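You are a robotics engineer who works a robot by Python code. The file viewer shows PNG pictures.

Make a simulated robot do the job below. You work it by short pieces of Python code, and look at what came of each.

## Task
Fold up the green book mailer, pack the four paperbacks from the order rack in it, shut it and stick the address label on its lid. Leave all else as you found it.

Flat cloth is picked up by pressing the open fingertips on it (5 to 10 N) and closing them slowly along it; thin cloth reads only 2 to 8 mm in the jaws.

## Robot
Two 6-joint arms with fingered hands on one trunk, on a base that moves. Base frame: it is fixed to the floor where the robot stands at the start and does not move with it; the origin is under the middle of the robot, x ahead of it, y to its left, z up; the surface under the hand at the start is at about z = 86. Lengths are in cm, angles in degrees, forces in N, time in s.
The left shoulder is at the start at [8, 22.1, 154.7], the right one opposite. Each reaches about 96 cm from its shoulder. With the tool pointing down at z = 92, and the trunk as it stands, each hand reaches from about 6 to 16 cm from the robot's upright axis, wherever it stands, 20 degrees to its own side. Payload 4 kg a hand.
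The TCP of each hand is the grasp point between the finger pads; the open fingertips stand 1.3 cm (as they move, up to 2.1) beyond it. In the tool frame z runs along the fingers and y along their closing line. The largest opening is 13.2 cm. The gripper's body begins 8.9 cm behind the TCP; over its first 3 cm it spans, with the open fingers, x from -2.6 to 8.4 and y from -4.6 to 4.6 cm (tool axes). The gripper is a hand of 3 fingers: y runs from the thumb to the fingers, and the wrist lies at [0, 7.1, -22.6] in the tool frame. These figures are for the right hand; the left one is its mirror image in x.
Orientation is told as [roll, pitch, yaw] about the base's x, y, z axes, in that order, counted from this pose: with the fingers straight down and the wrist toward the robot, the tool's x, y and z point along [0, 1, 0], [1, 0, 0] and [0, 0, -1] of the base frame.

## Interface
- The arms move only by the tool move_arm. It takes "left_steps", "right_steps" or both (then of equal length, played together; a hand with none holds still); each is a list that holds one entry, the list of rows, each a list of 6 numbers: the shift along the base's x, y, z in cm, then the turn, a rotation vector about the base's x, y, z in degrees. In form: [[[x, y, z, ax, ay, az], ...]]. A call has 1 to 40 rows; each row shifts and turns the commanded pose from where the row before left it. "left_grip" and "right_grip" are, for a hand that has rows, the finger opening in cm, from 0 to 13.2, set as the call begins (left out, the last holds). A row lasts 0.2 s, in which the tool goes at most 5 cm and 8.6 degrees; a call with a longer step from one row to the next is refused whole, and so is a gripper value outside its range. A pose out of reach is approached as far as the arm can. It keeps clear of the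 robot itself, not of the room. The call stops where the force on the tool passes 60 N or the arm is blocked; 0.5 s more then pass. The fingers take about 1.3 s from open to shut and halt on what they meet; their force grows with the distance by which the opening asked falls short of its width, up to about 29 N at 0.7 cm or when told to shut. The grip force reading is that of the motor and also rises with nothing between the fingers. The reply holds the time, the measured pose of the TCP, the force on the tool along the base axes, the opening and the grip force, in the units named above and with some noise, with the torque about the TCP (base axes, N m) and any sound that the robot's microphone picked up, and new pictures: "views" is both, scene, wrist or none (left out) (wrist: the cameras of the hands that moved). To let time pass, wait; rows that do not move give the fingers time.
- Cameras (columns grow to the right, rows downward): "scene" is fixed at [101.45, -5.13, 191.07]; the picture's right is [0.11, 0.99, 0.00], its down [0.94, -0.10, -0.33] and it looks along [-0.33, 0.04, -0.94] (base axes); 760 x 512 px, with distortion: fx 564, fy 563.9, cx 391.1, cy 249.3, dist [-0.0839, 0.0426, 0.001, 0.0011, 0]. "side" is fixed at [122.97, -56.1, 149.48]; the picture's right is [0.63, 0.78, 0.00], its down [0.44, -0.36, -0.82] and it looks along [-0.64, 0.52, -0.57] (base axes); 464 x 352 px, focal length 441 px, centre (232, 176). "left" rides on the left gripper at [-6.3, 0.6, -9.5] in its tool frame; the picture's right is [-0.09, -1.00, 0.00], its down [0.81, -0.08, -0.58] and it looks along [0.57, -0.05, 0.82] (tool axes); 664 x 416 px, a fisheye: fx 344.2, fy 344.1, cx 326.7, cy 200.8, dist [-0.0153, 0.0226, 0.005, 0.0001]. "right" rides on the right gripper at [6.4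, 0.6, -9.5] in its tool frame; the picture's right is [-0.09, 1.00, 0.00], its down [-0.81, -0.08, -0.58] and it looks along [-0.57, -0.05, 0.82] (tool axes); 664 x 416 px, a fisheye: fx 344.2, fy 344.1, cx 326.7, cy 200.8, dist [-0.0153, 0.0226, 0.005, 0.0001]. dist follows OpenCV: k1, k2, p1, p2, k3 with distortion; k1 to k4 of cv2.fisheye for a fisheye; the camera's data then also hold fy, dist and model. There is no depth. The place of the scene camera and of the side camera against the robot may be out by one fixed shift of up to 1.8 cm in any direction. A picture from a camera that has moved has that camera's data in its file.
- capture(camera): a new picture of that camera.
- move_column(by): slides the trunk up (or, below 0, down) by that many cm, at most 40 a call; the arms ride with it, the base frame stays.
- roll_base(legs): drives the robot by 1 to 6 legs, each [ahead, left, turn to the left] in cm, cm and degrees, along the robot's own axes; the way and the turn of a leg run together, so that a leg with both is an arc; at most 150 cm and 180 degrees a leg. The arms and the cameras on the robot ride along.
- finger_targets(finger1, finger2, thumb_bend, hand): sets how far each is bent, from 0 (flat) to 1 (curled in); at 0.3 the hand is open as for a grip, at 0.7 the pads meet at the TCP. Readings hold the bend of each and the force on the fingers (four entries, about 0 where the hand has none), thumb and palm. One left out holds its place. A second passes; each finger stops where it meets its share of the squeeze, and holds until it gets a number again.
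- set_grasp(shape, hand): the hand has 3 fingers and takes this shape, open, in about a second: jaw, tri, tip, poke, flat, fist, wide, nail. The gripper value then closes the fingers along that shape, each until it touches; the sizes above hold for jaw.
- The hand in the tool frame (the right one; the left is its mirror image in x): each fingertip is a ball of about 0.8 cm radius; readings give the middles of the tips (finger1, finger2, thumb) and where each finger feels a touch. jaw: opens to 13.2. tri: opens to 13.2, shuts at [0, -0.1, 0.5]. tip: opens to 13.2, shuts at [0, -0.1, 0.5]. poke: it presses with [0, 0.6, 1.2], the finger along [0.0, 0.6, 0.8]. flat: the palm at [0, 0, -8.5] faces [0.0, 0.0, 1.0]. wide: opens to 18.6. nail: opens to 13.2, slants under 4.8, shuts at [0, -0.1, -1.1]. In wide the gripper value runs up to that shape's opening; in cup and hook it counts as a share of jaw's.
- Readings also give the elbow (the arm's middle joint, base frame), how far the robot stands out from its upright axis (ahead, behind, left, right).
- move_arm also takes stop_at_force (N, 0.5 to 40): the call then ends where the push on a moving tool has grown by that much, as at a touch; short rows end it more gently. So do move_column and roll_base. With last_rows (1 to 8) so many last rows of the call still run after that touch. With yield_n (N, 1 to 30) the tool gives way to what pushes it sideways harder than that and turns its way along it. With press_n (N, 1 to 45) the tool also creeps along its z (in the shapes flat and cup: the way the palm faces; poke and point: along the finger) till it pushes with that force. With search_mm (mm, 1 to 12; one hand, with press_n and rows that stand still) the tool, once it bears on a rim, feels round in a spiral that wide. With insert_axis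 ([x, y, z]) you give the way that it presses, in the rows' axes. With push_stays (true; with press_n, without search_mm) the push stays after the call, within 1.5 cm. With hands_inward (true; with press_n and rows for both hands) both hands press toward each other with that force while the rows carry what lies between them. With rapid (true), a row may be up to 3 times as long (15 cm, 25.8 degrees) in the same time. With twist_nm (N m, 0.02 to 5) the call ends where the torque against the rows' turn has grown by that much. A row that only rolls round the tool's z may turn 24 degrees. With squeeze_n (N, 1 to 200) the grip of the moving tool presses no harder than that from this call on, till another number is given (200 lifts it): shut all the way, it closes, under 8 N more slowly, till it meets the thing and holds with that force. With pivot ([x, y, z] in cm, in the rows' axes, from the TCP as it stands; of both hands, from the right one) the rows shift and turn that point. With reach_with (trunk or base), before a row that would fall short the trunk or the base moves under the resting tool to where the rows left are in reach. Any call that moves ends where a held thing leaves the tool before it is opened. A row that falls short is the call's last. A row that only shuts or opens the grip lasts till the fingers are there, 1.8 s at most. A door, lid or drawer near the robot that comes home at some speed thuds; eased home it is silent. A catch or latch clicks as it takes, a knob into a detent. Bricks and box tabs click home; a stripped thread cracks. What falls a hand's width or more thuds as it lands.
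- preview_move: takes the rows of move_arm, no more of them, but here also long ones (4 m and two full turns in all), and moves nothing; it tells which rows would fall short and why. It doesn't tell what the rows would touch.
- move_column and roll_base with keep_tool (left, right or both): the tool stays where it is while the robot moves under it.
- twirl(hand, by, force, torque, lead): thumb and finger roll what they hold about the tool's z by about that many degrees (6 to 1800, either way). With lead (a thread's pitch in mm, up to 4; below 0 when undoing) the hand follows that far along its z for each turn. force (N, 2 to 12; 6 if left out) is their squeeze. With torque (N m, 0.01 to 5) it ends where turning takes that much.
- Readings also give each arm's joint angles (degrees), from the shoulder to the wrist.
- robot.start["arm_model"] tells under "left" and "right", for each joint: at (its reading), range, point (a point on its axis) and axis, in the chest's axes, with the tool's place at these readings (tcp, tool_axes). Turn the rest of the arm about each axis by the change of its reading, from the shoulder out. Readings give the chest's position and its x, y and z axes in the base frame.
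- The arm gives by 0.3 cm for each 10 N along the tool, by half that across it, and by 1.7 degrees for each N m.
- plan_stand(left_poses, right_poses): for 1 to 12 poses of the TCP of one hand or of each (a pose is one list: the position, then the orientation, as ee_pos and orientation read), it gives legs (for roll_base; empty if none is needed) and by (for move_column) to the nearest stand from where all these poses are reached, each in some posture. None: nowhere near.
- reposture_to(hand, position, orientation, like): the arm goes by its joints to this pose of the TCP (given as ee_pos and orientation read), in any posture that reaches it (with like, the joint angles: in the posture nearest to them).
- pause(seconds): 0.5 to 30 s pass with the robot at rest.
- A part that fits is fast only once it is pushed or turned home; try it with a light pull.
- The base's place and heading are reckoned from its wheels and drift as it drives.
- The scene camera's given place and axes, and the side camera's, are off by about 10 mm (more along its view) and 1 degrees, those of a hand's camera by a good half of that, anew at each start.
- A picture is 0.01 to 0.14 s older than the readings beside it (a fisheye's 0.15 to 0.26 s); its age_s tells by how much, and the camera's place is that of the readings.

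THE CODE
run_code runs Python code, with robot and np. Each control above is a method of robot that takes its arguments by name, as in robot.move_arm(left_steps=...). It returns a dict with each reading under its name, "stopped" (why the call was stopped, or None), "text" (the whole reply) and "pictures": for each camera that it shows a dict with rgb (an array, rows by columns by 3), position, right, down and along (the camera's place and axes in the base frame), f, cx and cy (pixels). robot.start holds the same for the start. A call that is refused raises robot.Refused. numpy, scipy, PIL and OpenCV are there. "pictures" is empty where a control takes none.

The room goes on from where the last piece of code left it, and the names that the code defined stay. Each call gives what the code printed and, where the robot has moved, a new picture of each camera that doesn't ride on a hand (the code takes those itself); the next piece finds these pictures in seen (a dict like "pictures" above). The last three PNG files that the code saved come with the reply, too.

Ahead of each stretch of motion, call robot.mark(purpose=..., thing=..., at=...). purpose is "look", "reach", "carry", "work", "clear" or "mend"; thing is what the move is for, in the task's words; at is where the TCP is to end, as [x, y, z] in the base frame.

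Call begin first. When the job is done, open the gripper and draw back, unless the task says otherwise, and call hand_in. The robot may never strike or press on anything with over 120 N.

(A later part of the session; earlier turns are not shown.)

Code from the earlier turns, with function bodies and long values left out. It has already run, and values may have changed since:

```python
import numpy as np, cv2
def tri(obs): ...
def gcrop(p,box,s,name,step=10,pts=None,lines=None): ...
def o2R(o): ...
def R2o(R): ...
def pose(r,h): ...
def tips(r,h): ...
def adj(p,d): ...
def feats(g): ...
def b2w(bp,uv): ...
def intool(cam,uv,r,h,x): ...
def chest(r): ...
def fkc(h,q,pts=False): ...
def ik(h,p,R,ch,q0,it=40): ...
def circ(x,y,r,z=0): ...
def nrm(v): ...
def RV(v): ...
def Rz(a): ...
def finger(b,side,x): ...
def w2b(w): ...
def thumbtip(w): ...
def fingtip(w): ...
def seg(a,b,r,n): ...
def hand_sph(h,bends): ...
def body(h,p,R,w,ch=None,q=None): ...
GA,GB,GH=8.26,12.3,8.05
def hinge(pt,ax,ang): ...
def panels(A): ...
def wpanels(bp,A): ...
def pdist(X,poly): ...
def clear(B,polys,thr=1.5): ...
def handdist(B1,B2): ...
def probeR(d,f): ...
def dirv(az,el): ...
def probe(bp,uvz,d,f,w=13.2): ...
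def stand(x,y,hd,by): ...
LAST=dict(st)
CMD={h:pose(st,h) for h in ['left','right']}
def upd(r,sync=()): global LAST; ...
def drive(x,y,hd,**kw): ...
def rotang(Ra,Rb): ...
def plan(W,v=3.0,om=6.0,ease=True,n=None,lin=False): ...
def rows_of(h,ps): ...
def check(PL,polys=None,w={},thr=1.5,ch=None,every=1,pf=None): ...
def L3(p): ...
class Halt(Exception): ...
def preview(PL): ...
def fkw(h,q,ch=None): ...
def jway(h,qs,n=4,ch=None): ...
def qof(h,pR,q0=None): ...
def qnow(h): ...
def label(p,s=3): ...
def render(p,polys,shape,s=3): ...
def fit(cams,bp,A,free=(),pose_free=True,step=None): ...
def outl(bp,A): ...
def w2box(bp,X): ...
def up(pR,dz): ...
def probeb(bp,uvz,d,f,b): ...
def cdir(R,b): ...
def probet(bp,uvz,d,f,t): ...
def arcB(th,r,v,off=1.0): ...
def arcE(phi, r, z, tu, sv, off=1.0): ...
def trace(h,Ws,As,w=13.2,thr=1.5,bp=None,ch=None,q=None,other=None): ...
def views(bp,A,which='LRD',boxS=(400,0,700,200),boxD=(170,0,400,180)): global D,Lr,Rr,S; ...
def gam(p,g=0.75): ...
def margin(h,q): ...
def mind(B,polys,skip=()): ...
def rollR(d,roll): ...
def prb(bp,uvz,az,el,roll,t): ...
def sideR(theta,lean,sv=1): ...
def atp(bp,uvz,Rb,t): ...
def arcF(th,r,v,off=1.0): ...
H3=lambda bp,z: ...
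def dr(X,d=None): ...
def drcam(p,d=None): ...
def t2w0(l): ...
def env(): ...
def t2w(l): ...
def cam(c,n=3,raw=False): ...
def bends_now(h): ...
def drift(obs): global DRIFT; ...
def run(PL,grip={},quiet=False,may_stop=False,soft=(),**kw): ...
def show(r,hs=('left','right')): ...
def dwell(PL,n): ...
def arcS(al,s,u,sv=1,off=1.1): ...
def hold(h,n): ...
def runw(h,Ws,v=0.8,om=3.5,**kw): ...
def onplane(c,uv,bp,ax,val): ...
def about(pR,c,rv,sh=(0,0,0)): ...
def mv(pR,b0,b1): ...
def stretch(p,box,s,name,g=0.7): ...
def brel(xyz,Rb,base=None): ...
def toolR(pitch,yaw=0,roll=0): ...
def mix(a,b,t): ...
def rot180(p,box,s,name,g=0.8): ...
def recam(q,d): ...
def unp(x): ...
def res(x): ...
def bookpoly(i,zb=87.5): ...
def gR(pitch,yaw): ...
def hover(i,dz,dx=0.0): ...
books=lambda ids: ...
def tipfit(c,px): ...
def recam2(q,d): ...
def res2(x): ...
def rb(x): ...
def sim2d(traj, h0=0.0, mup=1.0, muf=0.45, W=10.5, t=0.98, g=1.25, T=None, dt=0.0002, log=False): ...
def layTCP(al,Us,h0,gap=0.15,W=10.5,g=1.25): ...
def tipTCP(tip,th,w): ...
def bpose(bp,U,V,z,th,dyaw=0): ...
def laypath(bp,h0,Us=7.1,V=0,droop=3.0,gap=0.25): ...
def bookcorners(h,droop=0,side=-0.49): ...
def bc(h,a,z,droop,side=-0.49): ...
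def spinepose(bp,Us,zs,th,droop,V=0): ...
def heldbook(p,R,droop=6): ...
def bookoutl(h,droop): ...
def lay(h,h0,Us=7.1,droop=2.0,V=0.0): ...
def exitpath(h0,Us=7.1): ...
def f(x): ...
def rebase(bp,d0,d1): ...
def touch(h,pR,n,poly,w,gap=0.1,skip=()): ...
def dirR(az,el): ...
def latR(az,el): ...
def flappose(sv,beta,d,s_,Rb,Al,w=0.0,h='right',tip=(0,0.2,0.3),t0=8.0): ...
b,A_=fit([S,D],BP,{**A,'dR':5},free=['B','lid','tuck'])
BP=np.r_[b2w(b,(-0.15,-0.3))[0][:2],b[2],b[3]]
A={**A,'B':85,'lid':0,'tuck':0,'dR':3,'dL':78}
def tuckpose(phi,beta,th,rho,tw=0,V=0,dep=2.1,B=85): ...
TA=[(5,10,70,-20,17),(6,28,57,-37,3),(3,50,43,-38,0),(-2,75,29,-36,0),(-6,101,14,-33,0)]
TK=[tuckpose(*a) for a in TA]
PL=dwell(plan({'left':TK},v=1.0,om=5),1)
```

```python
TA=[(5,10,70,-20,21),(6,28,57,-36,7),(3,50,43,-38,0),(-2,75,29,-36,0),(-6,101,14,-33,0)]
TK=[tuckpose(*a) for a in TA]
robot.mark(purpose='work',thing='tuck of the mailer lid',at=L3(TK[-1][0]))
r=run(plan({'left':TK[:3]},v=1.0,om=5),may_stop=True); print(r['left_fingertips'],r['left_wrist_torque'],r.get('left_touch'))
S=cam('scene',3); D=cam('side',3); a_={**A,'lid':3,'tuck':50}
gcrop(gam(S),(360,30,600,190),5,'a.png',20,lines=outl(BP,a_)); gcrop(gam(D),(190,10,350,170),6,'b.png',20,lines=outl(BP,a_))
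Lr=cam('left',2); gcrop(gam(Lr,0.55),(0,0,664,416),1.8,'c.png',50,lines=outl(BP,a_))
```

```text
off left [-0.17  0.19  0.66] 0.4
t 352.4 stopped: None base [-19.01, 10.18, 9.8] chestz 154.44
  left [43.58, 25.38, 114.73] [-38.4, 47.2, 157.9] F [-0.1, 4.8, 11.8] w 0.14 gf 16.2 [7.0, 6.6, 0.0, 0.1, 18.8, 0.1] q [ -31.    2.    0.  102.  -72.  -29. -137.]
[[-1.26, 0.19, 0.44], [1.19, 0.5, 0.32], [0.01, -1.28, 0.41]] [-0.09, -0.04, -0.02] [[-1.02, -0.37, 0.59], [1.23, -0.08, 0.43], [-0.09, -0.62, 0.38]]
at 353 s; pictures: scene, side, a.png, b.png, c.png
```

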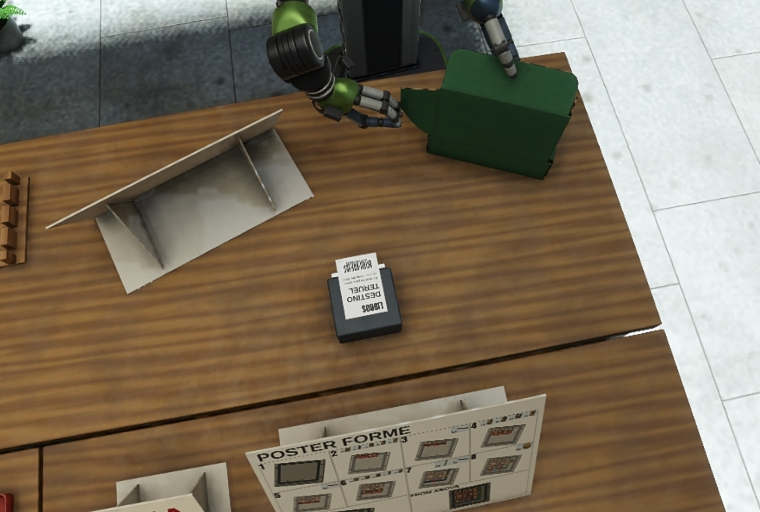

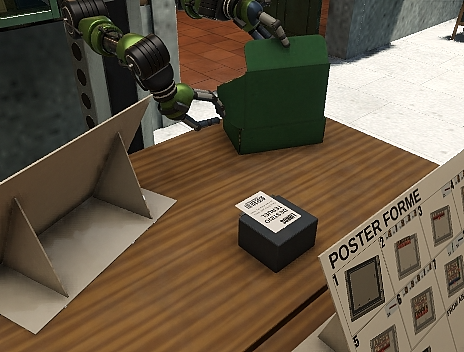

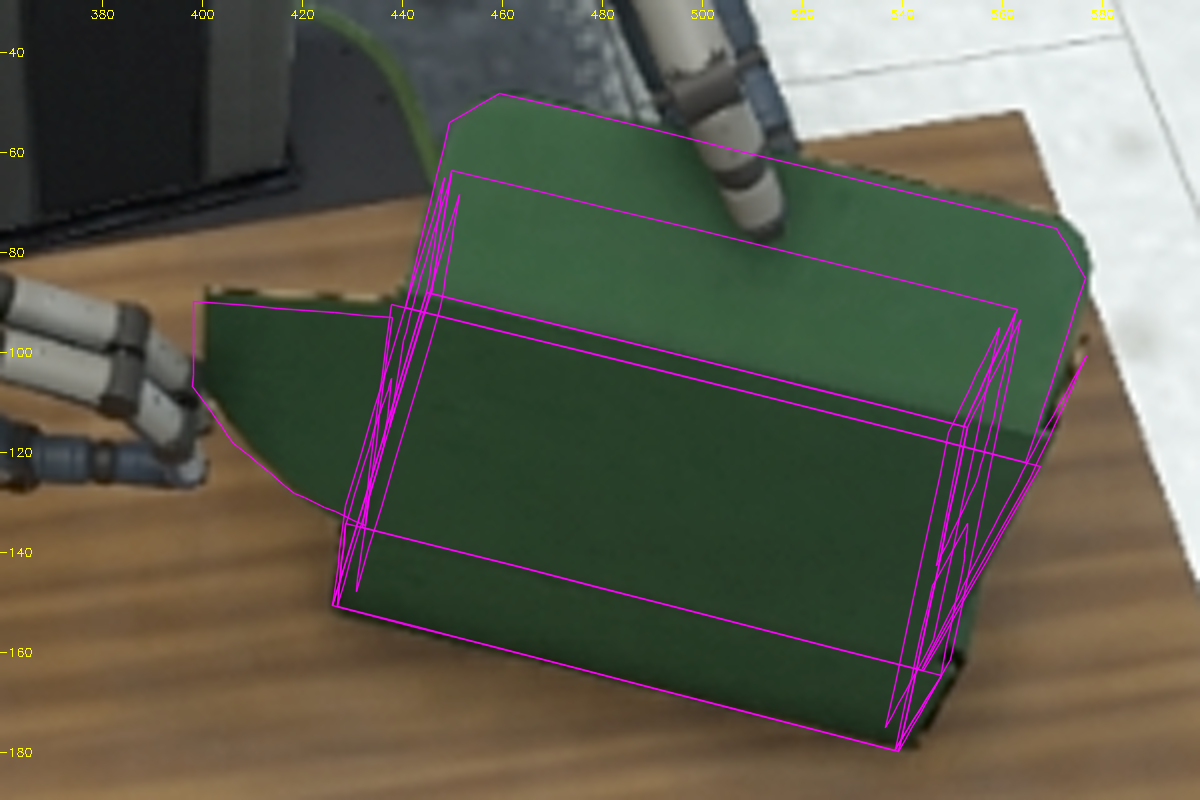

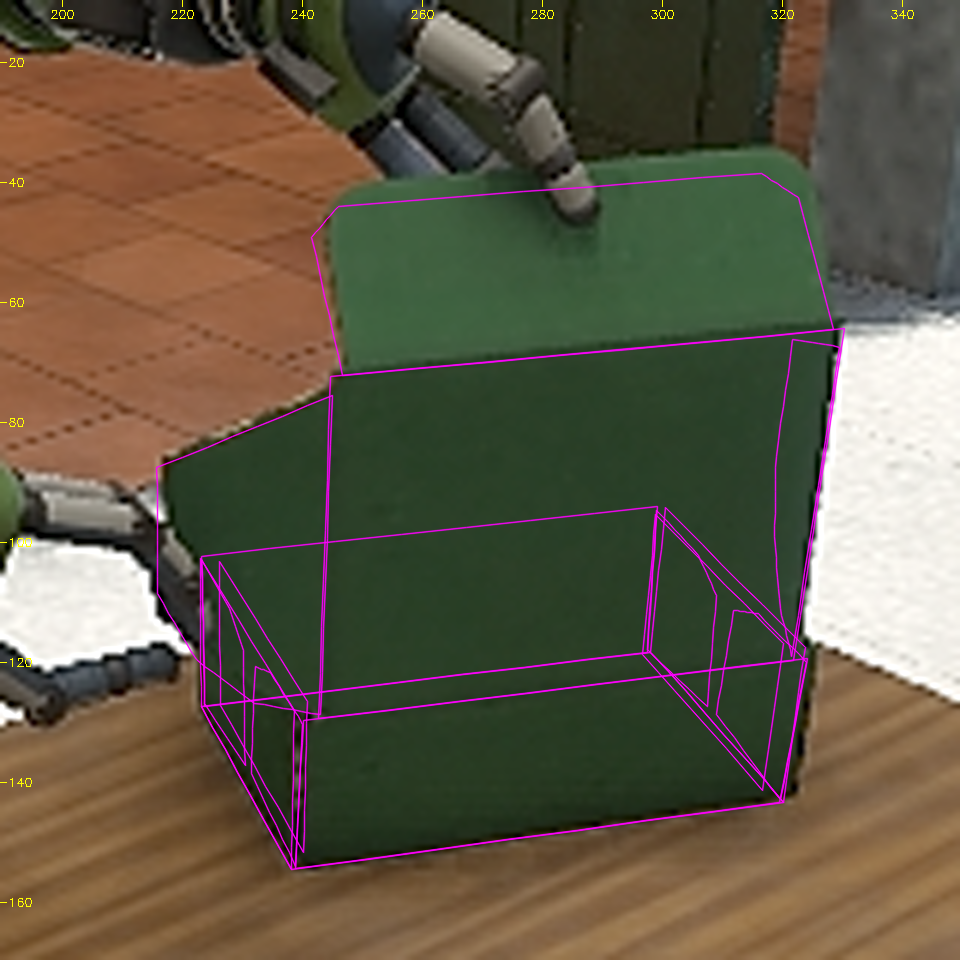

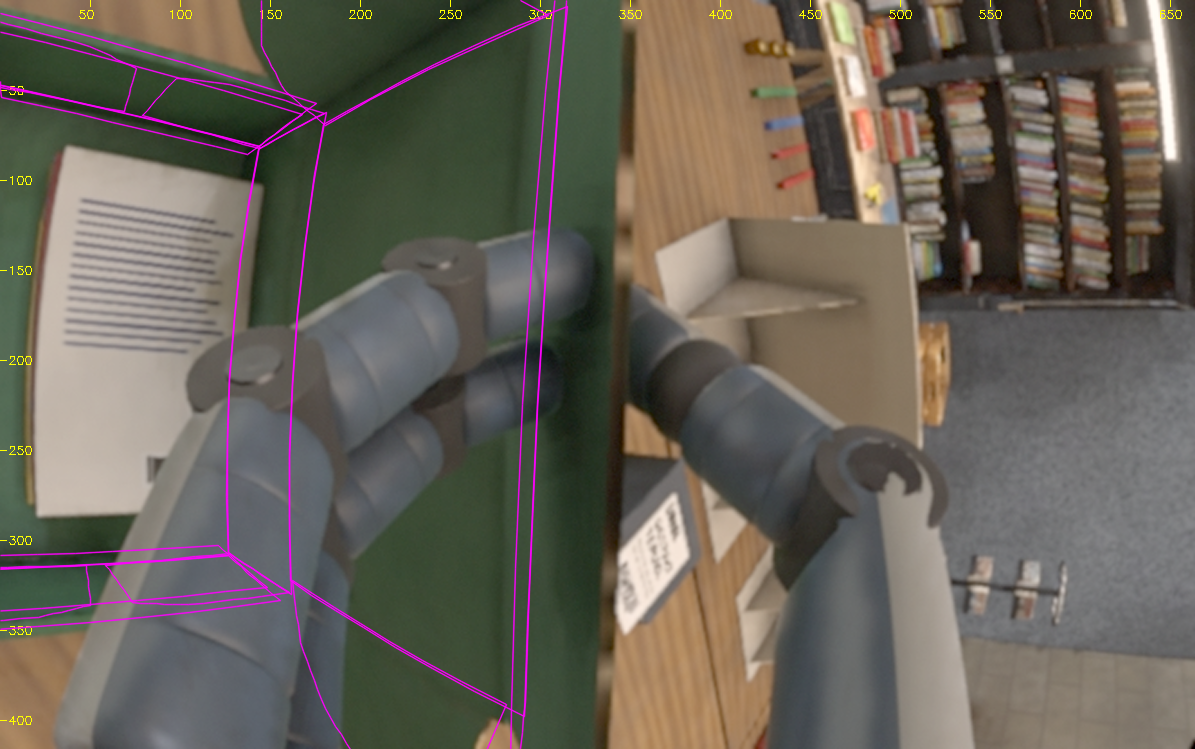

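```python
TA=[(-1,76,30,-36,0,0.4),(-5,104,14,-33,0,0.5)]
TK=[tuckpose(*a) for a in TA]
r=run(dwell(plan({'left':TK},v=0.9,om=4.5),3),may_stop=True); print(r['left_fingertips'],r['left_wrist_torque'],r.get('left_touch'))
S=cam('scene',3); D=cam('side',3); b,a_=fit([S,D],BP,{**A,'lid':-5,'tuck':102},free=['B','lid','tuck'])
gcrop(gam(S),(360,30,600,190),5,'a.png',20,lines=outl(b,a_)); gcrop(gam(D),(190,10,350,170),6,'b.png',20,lines=outl(b,a_))
print(w2box(b,tips(LAST,'left')),Rz(-BP[2])@np.array(r['left_contact_force']),Rz(-BP[2])@np.array(r['left_wrist_torque']))
```

```text
off left [-0.34 -0.07  0.48] 0.4
t 355.2 stopped: None base [-19.01, 10.18, 9.8] chestz 154.37
  left [44.27, 25.35, 110.13] [-34.1, 76.3, 157.3] F [-1.3, -0.9, 5.5] w 0.27 gf 16.6 [12.8, 1.4, 0.0, 0.0, 19.7, 0.0] q [ -28.    2.    0.   79. -148.  -45.  -45.]
[[-1.18, 0.51, 0.46], [1.21, 0.39, 0.34], [0.01, -1.0, 0.32]] [-0.13, -0.03, 0.1] [[-1.21, -0.05, 0.35], [1.11, -0.13, 0.32], [0.08, -0.51, 0.4]]
fit [ 39.22  27.56 -20.79  86.27] {'B': 86, 'lid': -5, 'dL': 78, 'eBL': 90, 'F': 86, 'eFL': 90, 'SL': 90, 'IL': 180, 'eFR': 90, 'eBR': 90, 'SR': 90, 'IR': 180, 'tuck': 97, 'dR': 3}
[[ 5.15  0.97 23.43]
 [ 6.32 -1.12 23.25]
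 [ 6.01 -0.12 24.77]] [-0.88 -1.32  5.5 ] [-0.11 -0.08  0.1 ]
at 355 s; pictures: scene, side, a.png, b.png
```

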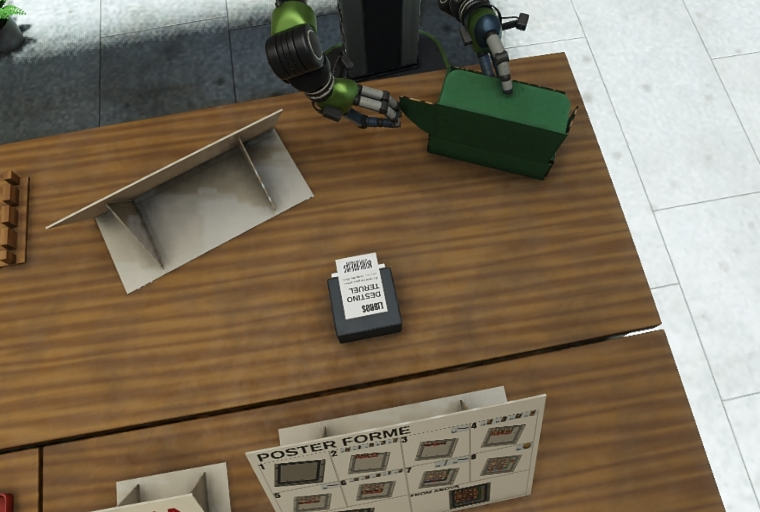

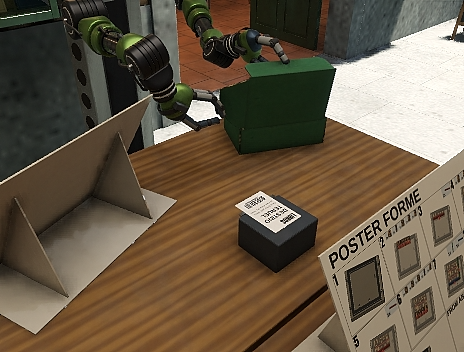

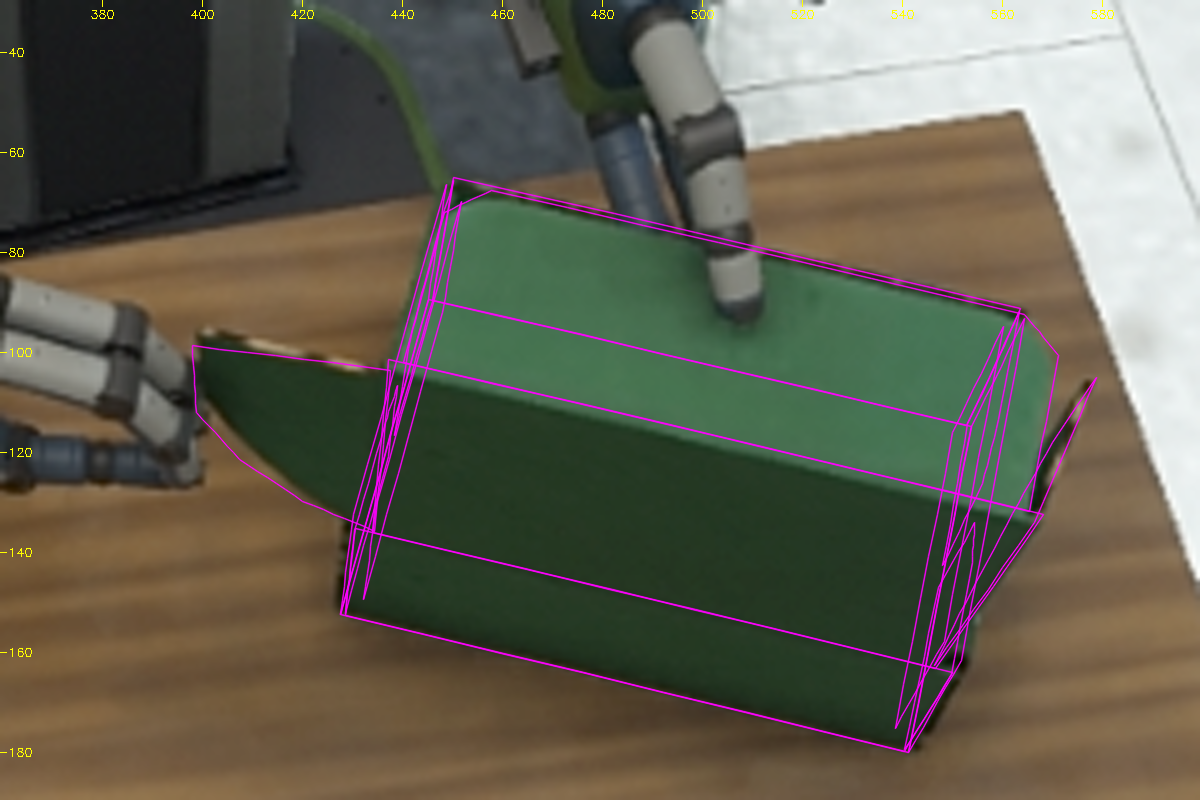

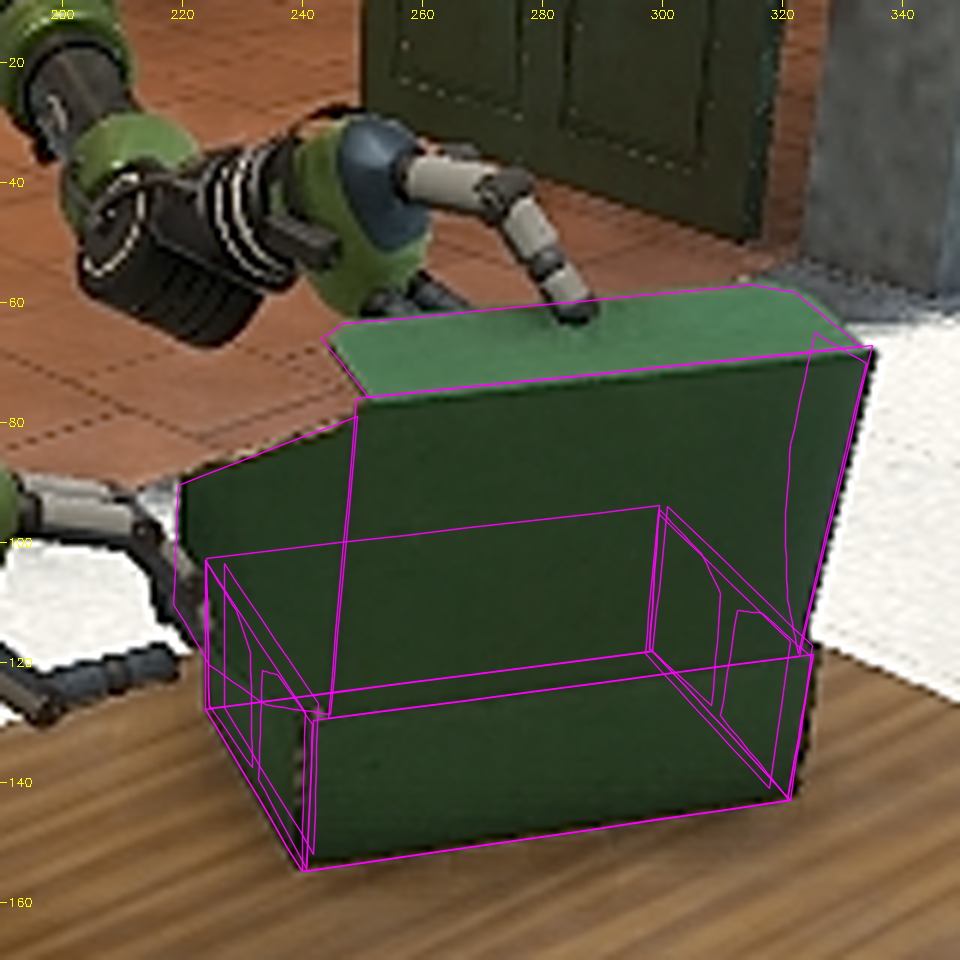

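```python
BP=np.r_[b2w(b,(-0.15,-0.2))[0][:2],b[2],b[3]]; A={**A,'B':85.5,'lid':0,'tuck':58,'dR':3,'dL':78}
p,R=CMD['left']
P1=(p-R[:,2]*4.5+[0,0,1.2],R)
Hd=atp(BP,(0.3,2.5,5.9),sideR(90,20),(0,0,0.85))
P2=(b2w(BP,(-2.5,1,19))[0],mix(P1,Hd,0.5)[1]); P3=(b2w(BP,(-1.0,2.5,11))[0],mix(P1,Hd,0.92)[1])
PL=plan({'left':[P1,P2,P3,Hd]},v=[1.6,2.4,2.4,1.6],om=7.5); PL['left']=[CMD['left']]*2+PL['left']
check(PL,wpanels(BP,A),w={'left':7.0,'right':0.4},thr=1.5); print(preview(PL))
BLh=body('left',*Hd,7.0,chest(LAST),qof('left',Hd,[-10,10,0,80,-20,-95,-100]))
FA=[(-8,0,5.0,102,30),(20,7,5.0,101,30),(45,12,4.9,98,30),(70,7,4.8,92,30),(95,-2,4.8,84,30),(118,-9,4.8,76,30),(136,-14,4.8,70,30)]
FR=[flappose(-1,b_,d_,5.3,dirR(az,el),{**A,'lid':ph},w=0.4) for b_,ph,d_,az,el in FA]
trace('right',FR,[{'dR':max(a[0],3),'lid':a[1]} for a in FA],w=0.4,thr=2.2,other=BLh)
print([np.round(w2box(BP,w[0])[0],1) for w in [CMD['right']]+FR])
```

```text
0  left ['tuck:thm:-0.3']
1  left ['tuck:thm:-0.3']
2  left ['tuck:thm:-0.0']
3  left ['tuck:thm:0.4']
4  left ['tuck:thd:0.6']
5  left ['tuck:thd:0.3']
6  left ['tuck:thd:0.1']
7  left ['tuck:thd:0.5']
rows 22 min joint margin 15 end q {'left': array([-19.,  12.,   0.,  76., -39., -67., -85.])}
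every row is in reach
left fingertips at the last pose, as now bent (base frame): [[38.8, 29.7, 92.1], [40.9, 29.0, 92.9], [40.3, 30.7, 92.6]]
0 [  7.  19.   0.  71.  20. -87. -79.] 0.0 ['card:wrist:1.7', 'dR:f1m:1.2'] f1d-f2p:15.7
1 [  7.  13.   0.  81.  19. -89. -77.] 0.0 ['dR:f1d:0.1'] f1d-f2p:14.4
2 [  4.   8.   0.  87.  19. -88. -71.] 0.0 ['dR:f1d:0.1'] f1d-f2p:12.6
3 [  1.   4.   0.  91.  18. -86. -62.] 0.0 ['dR:f1d:0.1'] f1d-f2p:10.7
4 [ -4.   3.   0.  94.  15. -84. -49.] 0.0 ['dR:f1d:0.1'] f1d-f2p:8.6
5 [ -8.   3.   0.  94.  12. -82. -37.] 0.0 ['dR:f2d:0.1'] cam-wrist:7.3
6 [-11.   4.   0.  93.  10. -80. -29.] 0.0 ['dR:f2d:0.1'] cam-wrist:5.4
[array([ 11. , -19.2,  14. ]), array([ 12.7, -16.2,  13. ]), array([  9.1, -17.1,  13.3]), array([  6.3, -16.6,  13. ]), array([  4.8, -15.1,  13.1]), array([  4.6, -12.8,  13.8]), array([  5.1, -11. ,  14.3]), array([ 6. , -9.5, 14.5])]
at 355 s; pictures: scene, side
```

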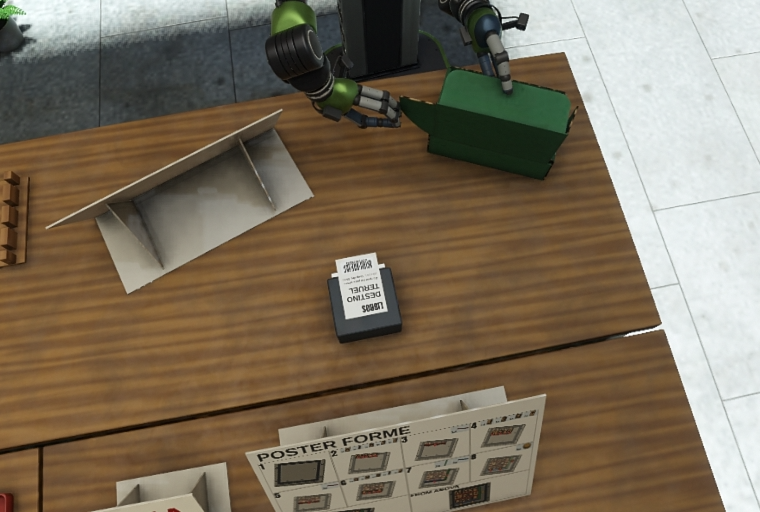

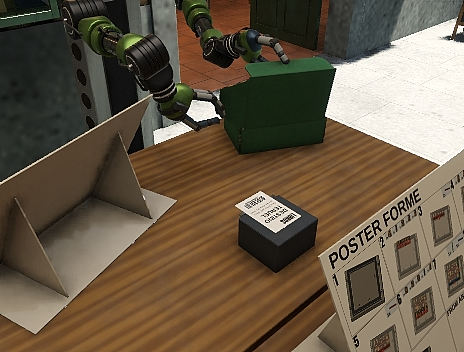

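```python
P1=(p-R[:,2]*5.5+[0,0,1.2],R); P2=(b2w(BP,(-4,0.5,19))[0],mix(P1,Hd,0.5)[1]); P3=(b2w(BP,(-1.5,2.5,11))[0],mix(P1,Hd,0.92)[1])
PL=plan({'left':[P1,P2,P3,Hd]},v=[1.6,2.4,2.4,1.6],om=7.5); PL['left']=[CMD['left']]*2+PL['left']
check(PL,wpanels(BP,A),w={'left':7.0,'right':0.4},thr=1.2)
robot.mark(purpose='reach',thing='paperbacks in the mailer, to pin the box',at=L3(up(Hd,-1)[0]))
r=run(PL,grip={'left':7.0},may_stop=True,squeeze_n=200)
print(w2box(BP,tips(r,'left')))
S=cam('scene',3); D=cam('side',3); b,a_=fit([S,D],BP,A,free=['B','lid','tuck'])
Lr=cam('left',3); gcrop(gam(Lr,0.55),(0,0,664,416),1.8,'a.png',50,lines=outl(BP,a_)); gcrop(gam(D),(190,10,350,170),6,'b.png',20,lines=outl(b,a_))
```

```text
0  left ['tuck:thm:-0.3']
1  left ['tuck:thm:-0.3']
2  left ['tuck:thm:-0.0']
3  left ['tuck:thm:0.4']
4  left ['tuck:thd:0.5']
5  left ['tuck:thd:0.5']
6  left ['tuck:thd:0.8']
7  left ['tuck:thd:1.2']
rows 22 min joint margin 15 end q {'left': array([-19.,  12.,   0.,  76., -39., -67., -85.])}
t 362.5 stopped: None base [-19.01, 10.17, 9.8] chestz 154.47
  left [39.8, 29.86, 92.92] [20.0, 0.3, -110.7] F [-0.3, 1.1, 0.5] w 6.95 gf 0.1 [0.0, 0.1, 0.0, 0.0, 0.0, 0.0] q [-19.  11.   0.  78. -39. -67. -86.]
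[[-1.07 -1.7   5.77]
 [ 1.19 -1.63  6.5 ]
 [ 0.06  6.95  6.3 ]]
fit [ 39.    27.65 -20.81  86.27] {'B': 85, 'lid': -1, 'dL': 78, 'eBL': 90, 'F': 86, 'eFL': 90, 'SL': 90, 'IL': 180, 'eFR': 90, 'eBR': 90, 'SR': 90, 'IR': 180, 'tuck': 65, 'dR': 3}
at 363 s; pictures: scene, side, a.png, b.png
```

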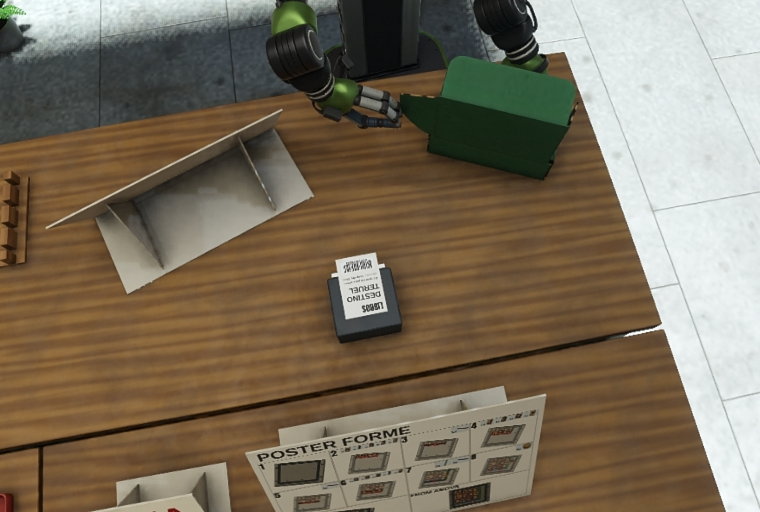

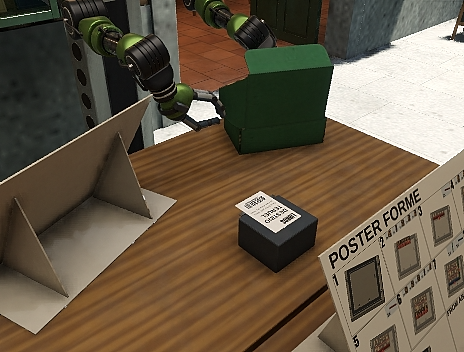

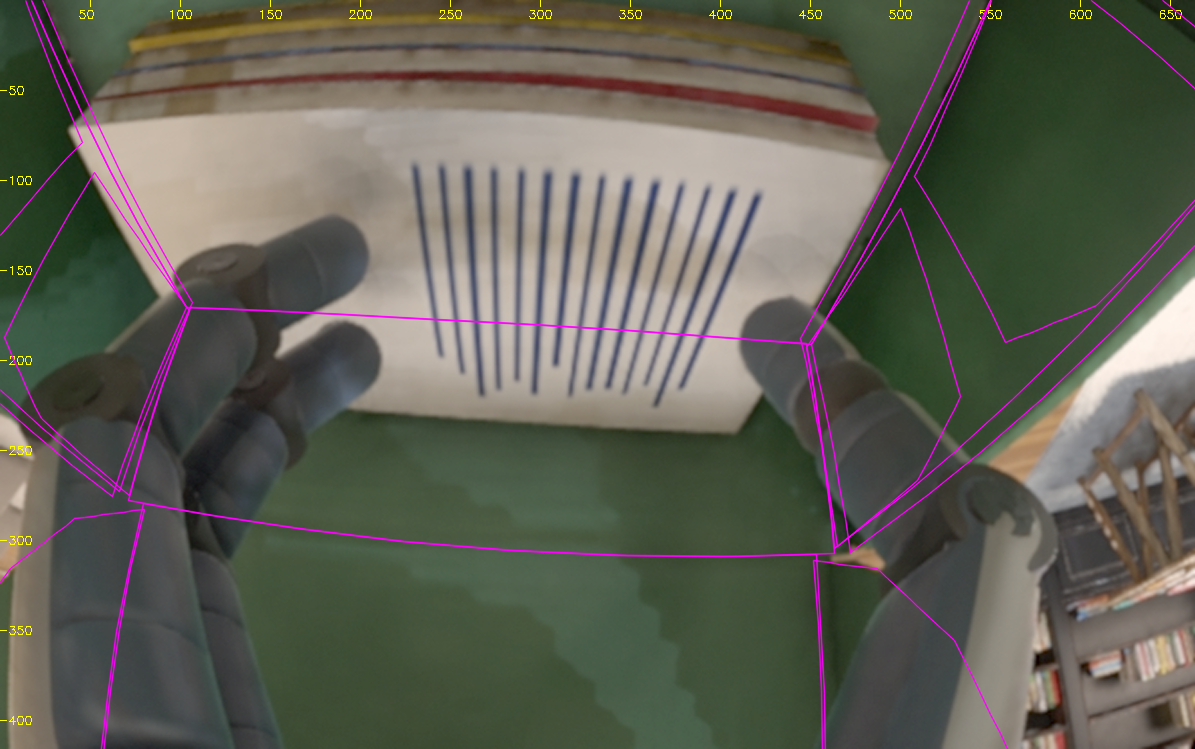

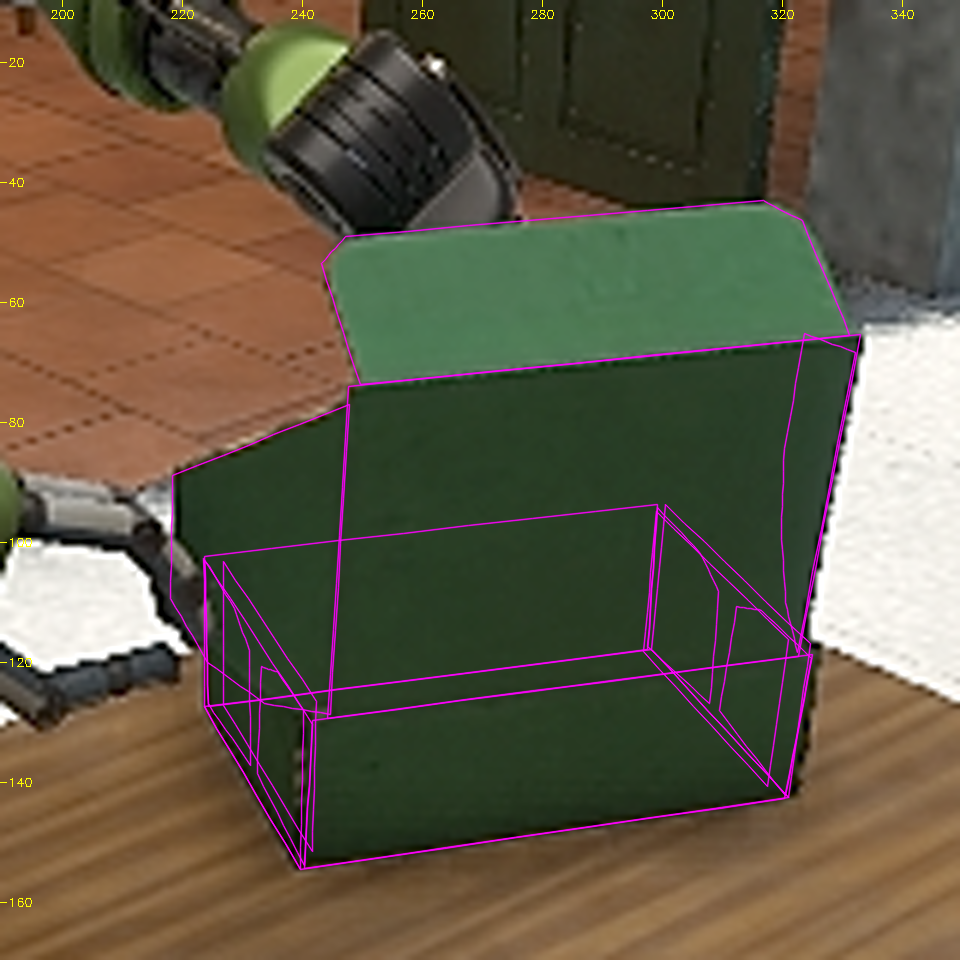

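```python
A.update(tuck=65,B=85,lid=-0.5); BP=np.r_[b2w(b,(-0.05,-0.2))[0][:2],b[2],b[3]]
r=run(plan({'left':[atp(BP,(1.2,2.5,5.45),sideR(90,17),(0,0,0.85))]},v=0.6),quiet=True,may_stop=True)
r=hold('left',22); print(w2box(BP,tips(r,'left')))
FA=[(3,0,5.2,101,30),(22,6,5.0,100,30),(45,11,4.9,98,30),(70,7,4.8,92,30),(95,-2,4.8,84,30),(118,-9,4.8,76,30),(136,-14,4.8,70,30)]
FR=[flappose(-1,b_,d_,5.3,dirR(az,el),{**A,'lid':ph},w=0.4) for b_,ph,d_,az,el in FA]
PL=plan({'right':FR[:4]},v=1.0,om=5); check(PL,None,w={'left':7.0,'right':0.4},thr=3.5)
robot.mark(purpose='work',thing='right dust flap of the mailer lid',at=L3(FR[-1][0]))
r=run(PL,may_stop=True); print(r['left_contact_force'],r.get('right_touch'))
S=cam('scene',3); D=cam('side',3); a_={**A,'lid':7,'dR':70}
gcrop(gam(S),(360,30,600,190),5,'a.png',20,lines=outl(BP,a_)); gcrop(gam(D),(190,10,350,170),6,'b.png',20,lines=outl(BP,a_))
Rr=cam('right',3); gcrop(gam(Rr,0.55),(0,0,664,416),1.8,'c.png',50,lines=outl(BP,a_))
```

```text
t 364.8 stopped: None base [-19.02, 10.17, 9.8] chestz 154.57
  left [40.71, 29.58, 91.85] [17.2, -1.3, -110.9] F [-1.9, 0.9, 19.7] w 6.92 gf 0.0 [19.7, 0.1, 0.0, 0.0, 0.1, 0.1] q [-19.  16.   0.  71. -38. -67. -86.]
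  right [42.43, 5.57, 100.34] [0.0, -60.0, 77.5] F [0.1, -0.5, 0.1] w 0.29 gf 0.1 [0.1, 0.1, 0.0, 0.0, 0.1, 0.1] q [ 10.  12.   0.  82.  20. -90. -77.]
[[-0.08 -1.74  4.88]
 [ 2.26 -1.58  5.48]
 [ 1.14  7.    5.09]]
1  right ['card:wrist:3.1']
2  right ['card:wrist:2.7']
3  right ['card:wrist:2.9']
rows 12 min joint margin 26 end q {'right': array([  0.,   5.,   0.,  90.,  18., -86., -62.])}
t 367.7 stopped: None base [-19.02, 10.17, 9.8] chestz 154.44
  right [38.1, 11.38, 99.41] [-0.4, -60.0, 71.6] F [1.1, -1.3, 0.6] w 0.39 gf 0.0 [2.3, 0.0, 0.0, 0.0, 0.1, 0.0] q [  1.   4.   0.  92.  18. -86. -62.]
[-4.5, 2.3, 23.5] [[1.51, 1.09, 1.18], None, None]
at 368 s; pictures: scene, side, a.png, b.png, c.png
```

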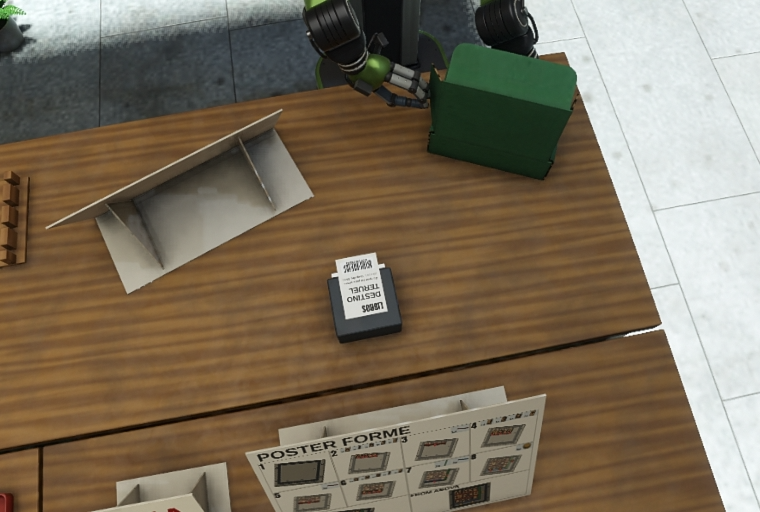

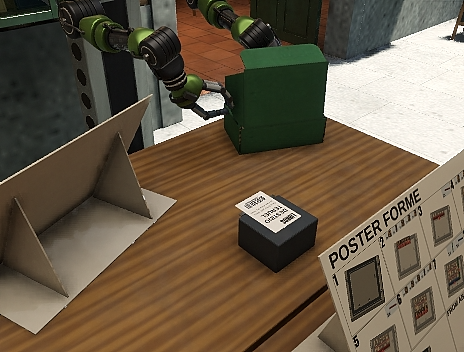

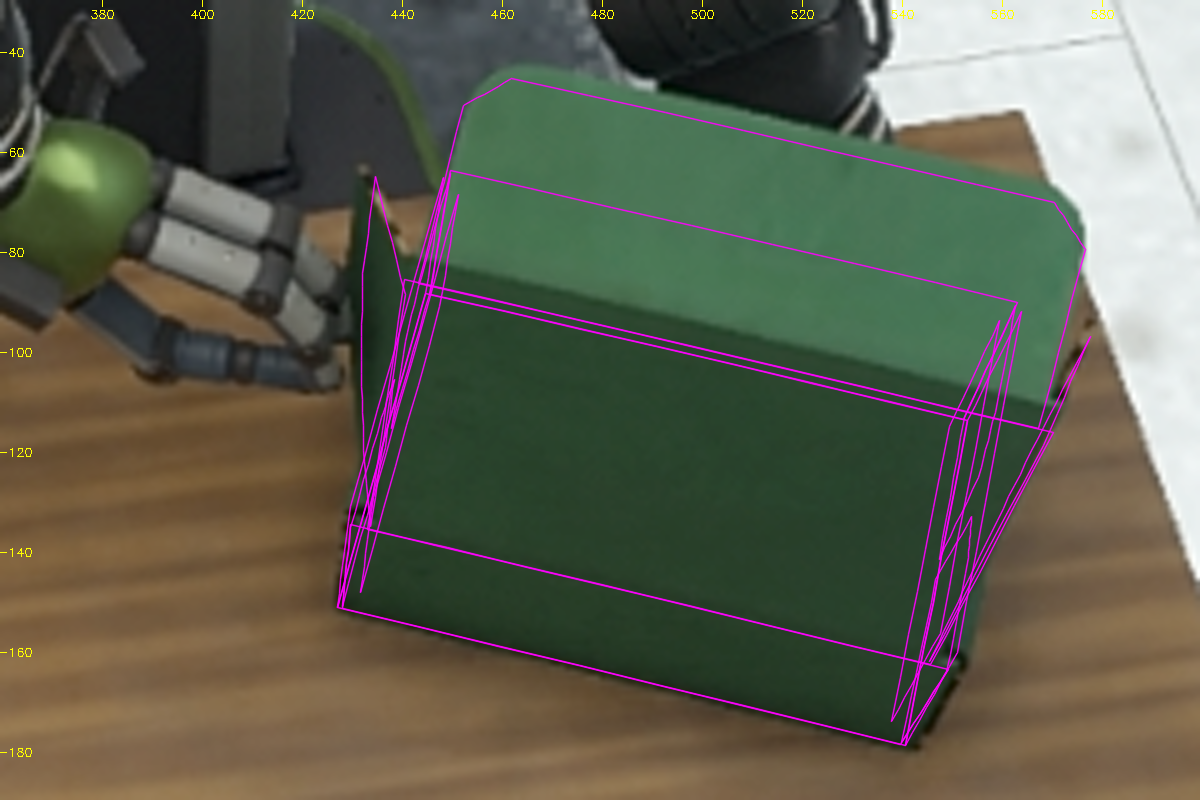

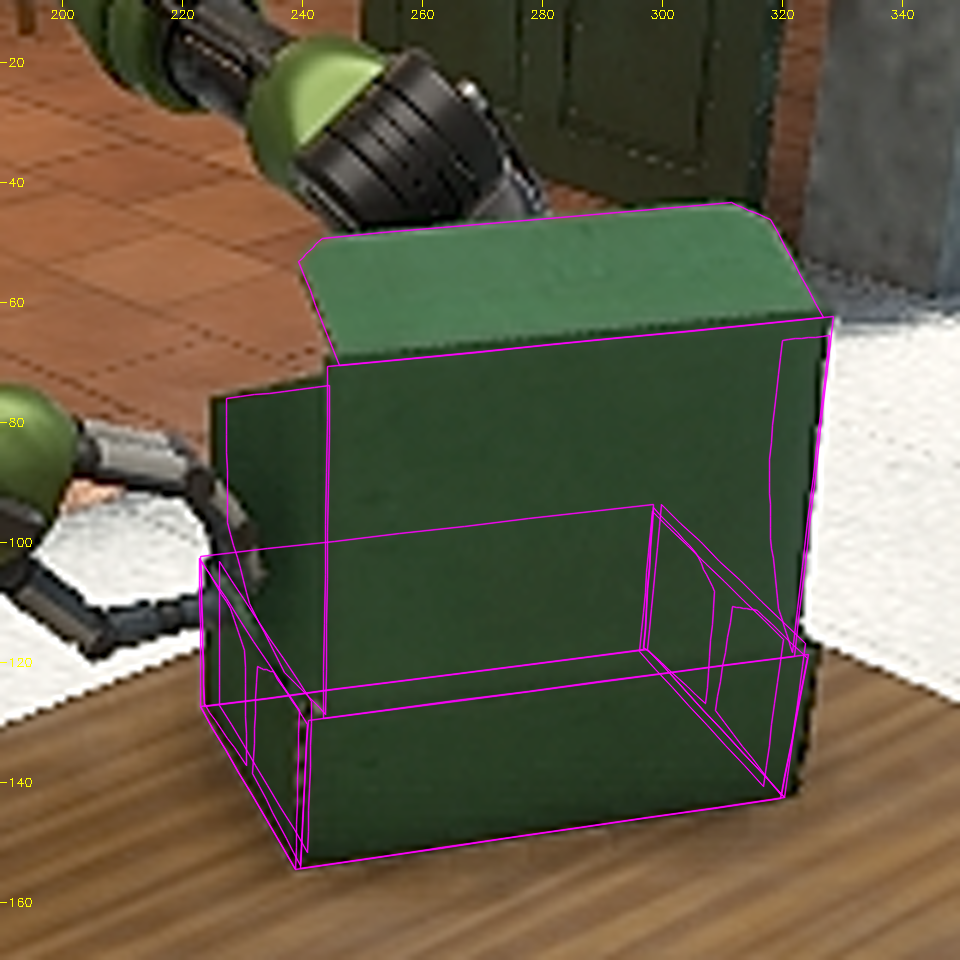

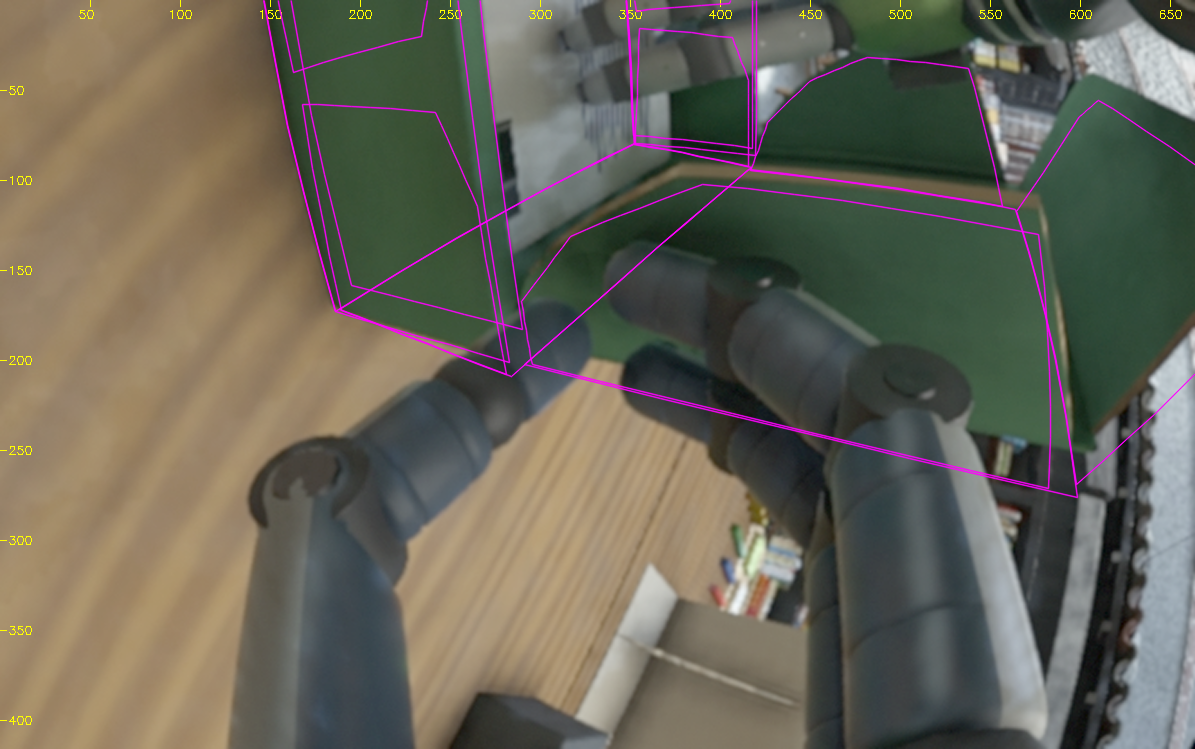

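```python
r=run(dwell(plan({'right':FR[4:]},v=0.9,om=5),2),may_stop=True); print(r['left_contact_force'],r.get('right_touch'))
Rr=cam('right',2); S=cam('scene',2); D=cam('side',2); a_={**A,'lid':-10,'dR':132}
gcrop(gam(Rr,0.55),(0,0,664,416),1.6,'a.png',50,lines=outl(BP,a_))
Wr=[atp(BP,(5.5,-13,14),dirR(78,32),(0,0,0)),atp(BP,(8,-15,14.5),dirR(84,36),(0,0,0))]
PL=plan({'right':Wr},v=[1.1,1.3],om=5); check(PL,None,w={'left':7.0,'right':0.4},thr=3.5)
r=run(PL,may_stop=True)
Rr=cam('right',4); S=cam('scene',4); Lr=cam('left',3); a_={**A,'lid':0,'dR':93}
gcrop(gam(Rr,0.55),(0,0,664,416),1.8,'b.png',50,lines=outl(BP,a_)); gcrop(gam(S),(400,30,600,190),6,'c.png',20,lines=outl(BP,a_))
```

```text
t 370.6 stopped: None base [-19.02, 10.17, 9.8] chestz 154.44
  right [41.16, 16.45, 100.97] [0.4, -59.8, 49.1] F [-3.8, -2.4, 0.1] w 0.38 gf 0.0 [0.1, 4.1, 0.0, 0.0, 0.1, 0.0] q [-11.   4.   0.  94.  10. -81. -28.]
[-3.1, 1.8, 22.0] [None, [-1.59, 0.87, 1.38], None]
rows 8 min joint margin 24 end q {'right': array([ -1.,   8.,   0.,  91.,  11., -91., -51.])}
t 373.5 stopped: None base [-19.02, 10.17, 9.8] chestz 154.44
  right [41.03, 10.75, 100.74] [0.1, -54.0, 63.2] F [0.4, -0.6, 0.8] w 0.3 gf 0.0 [0.1, 0.0, 0.1, 0.0, 0.0, 0.1] q [ -1.   7.   0.  92.  11. -91. -51.]
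at 373 s; pictures: scene, side, a.png, b.png, c.png
```

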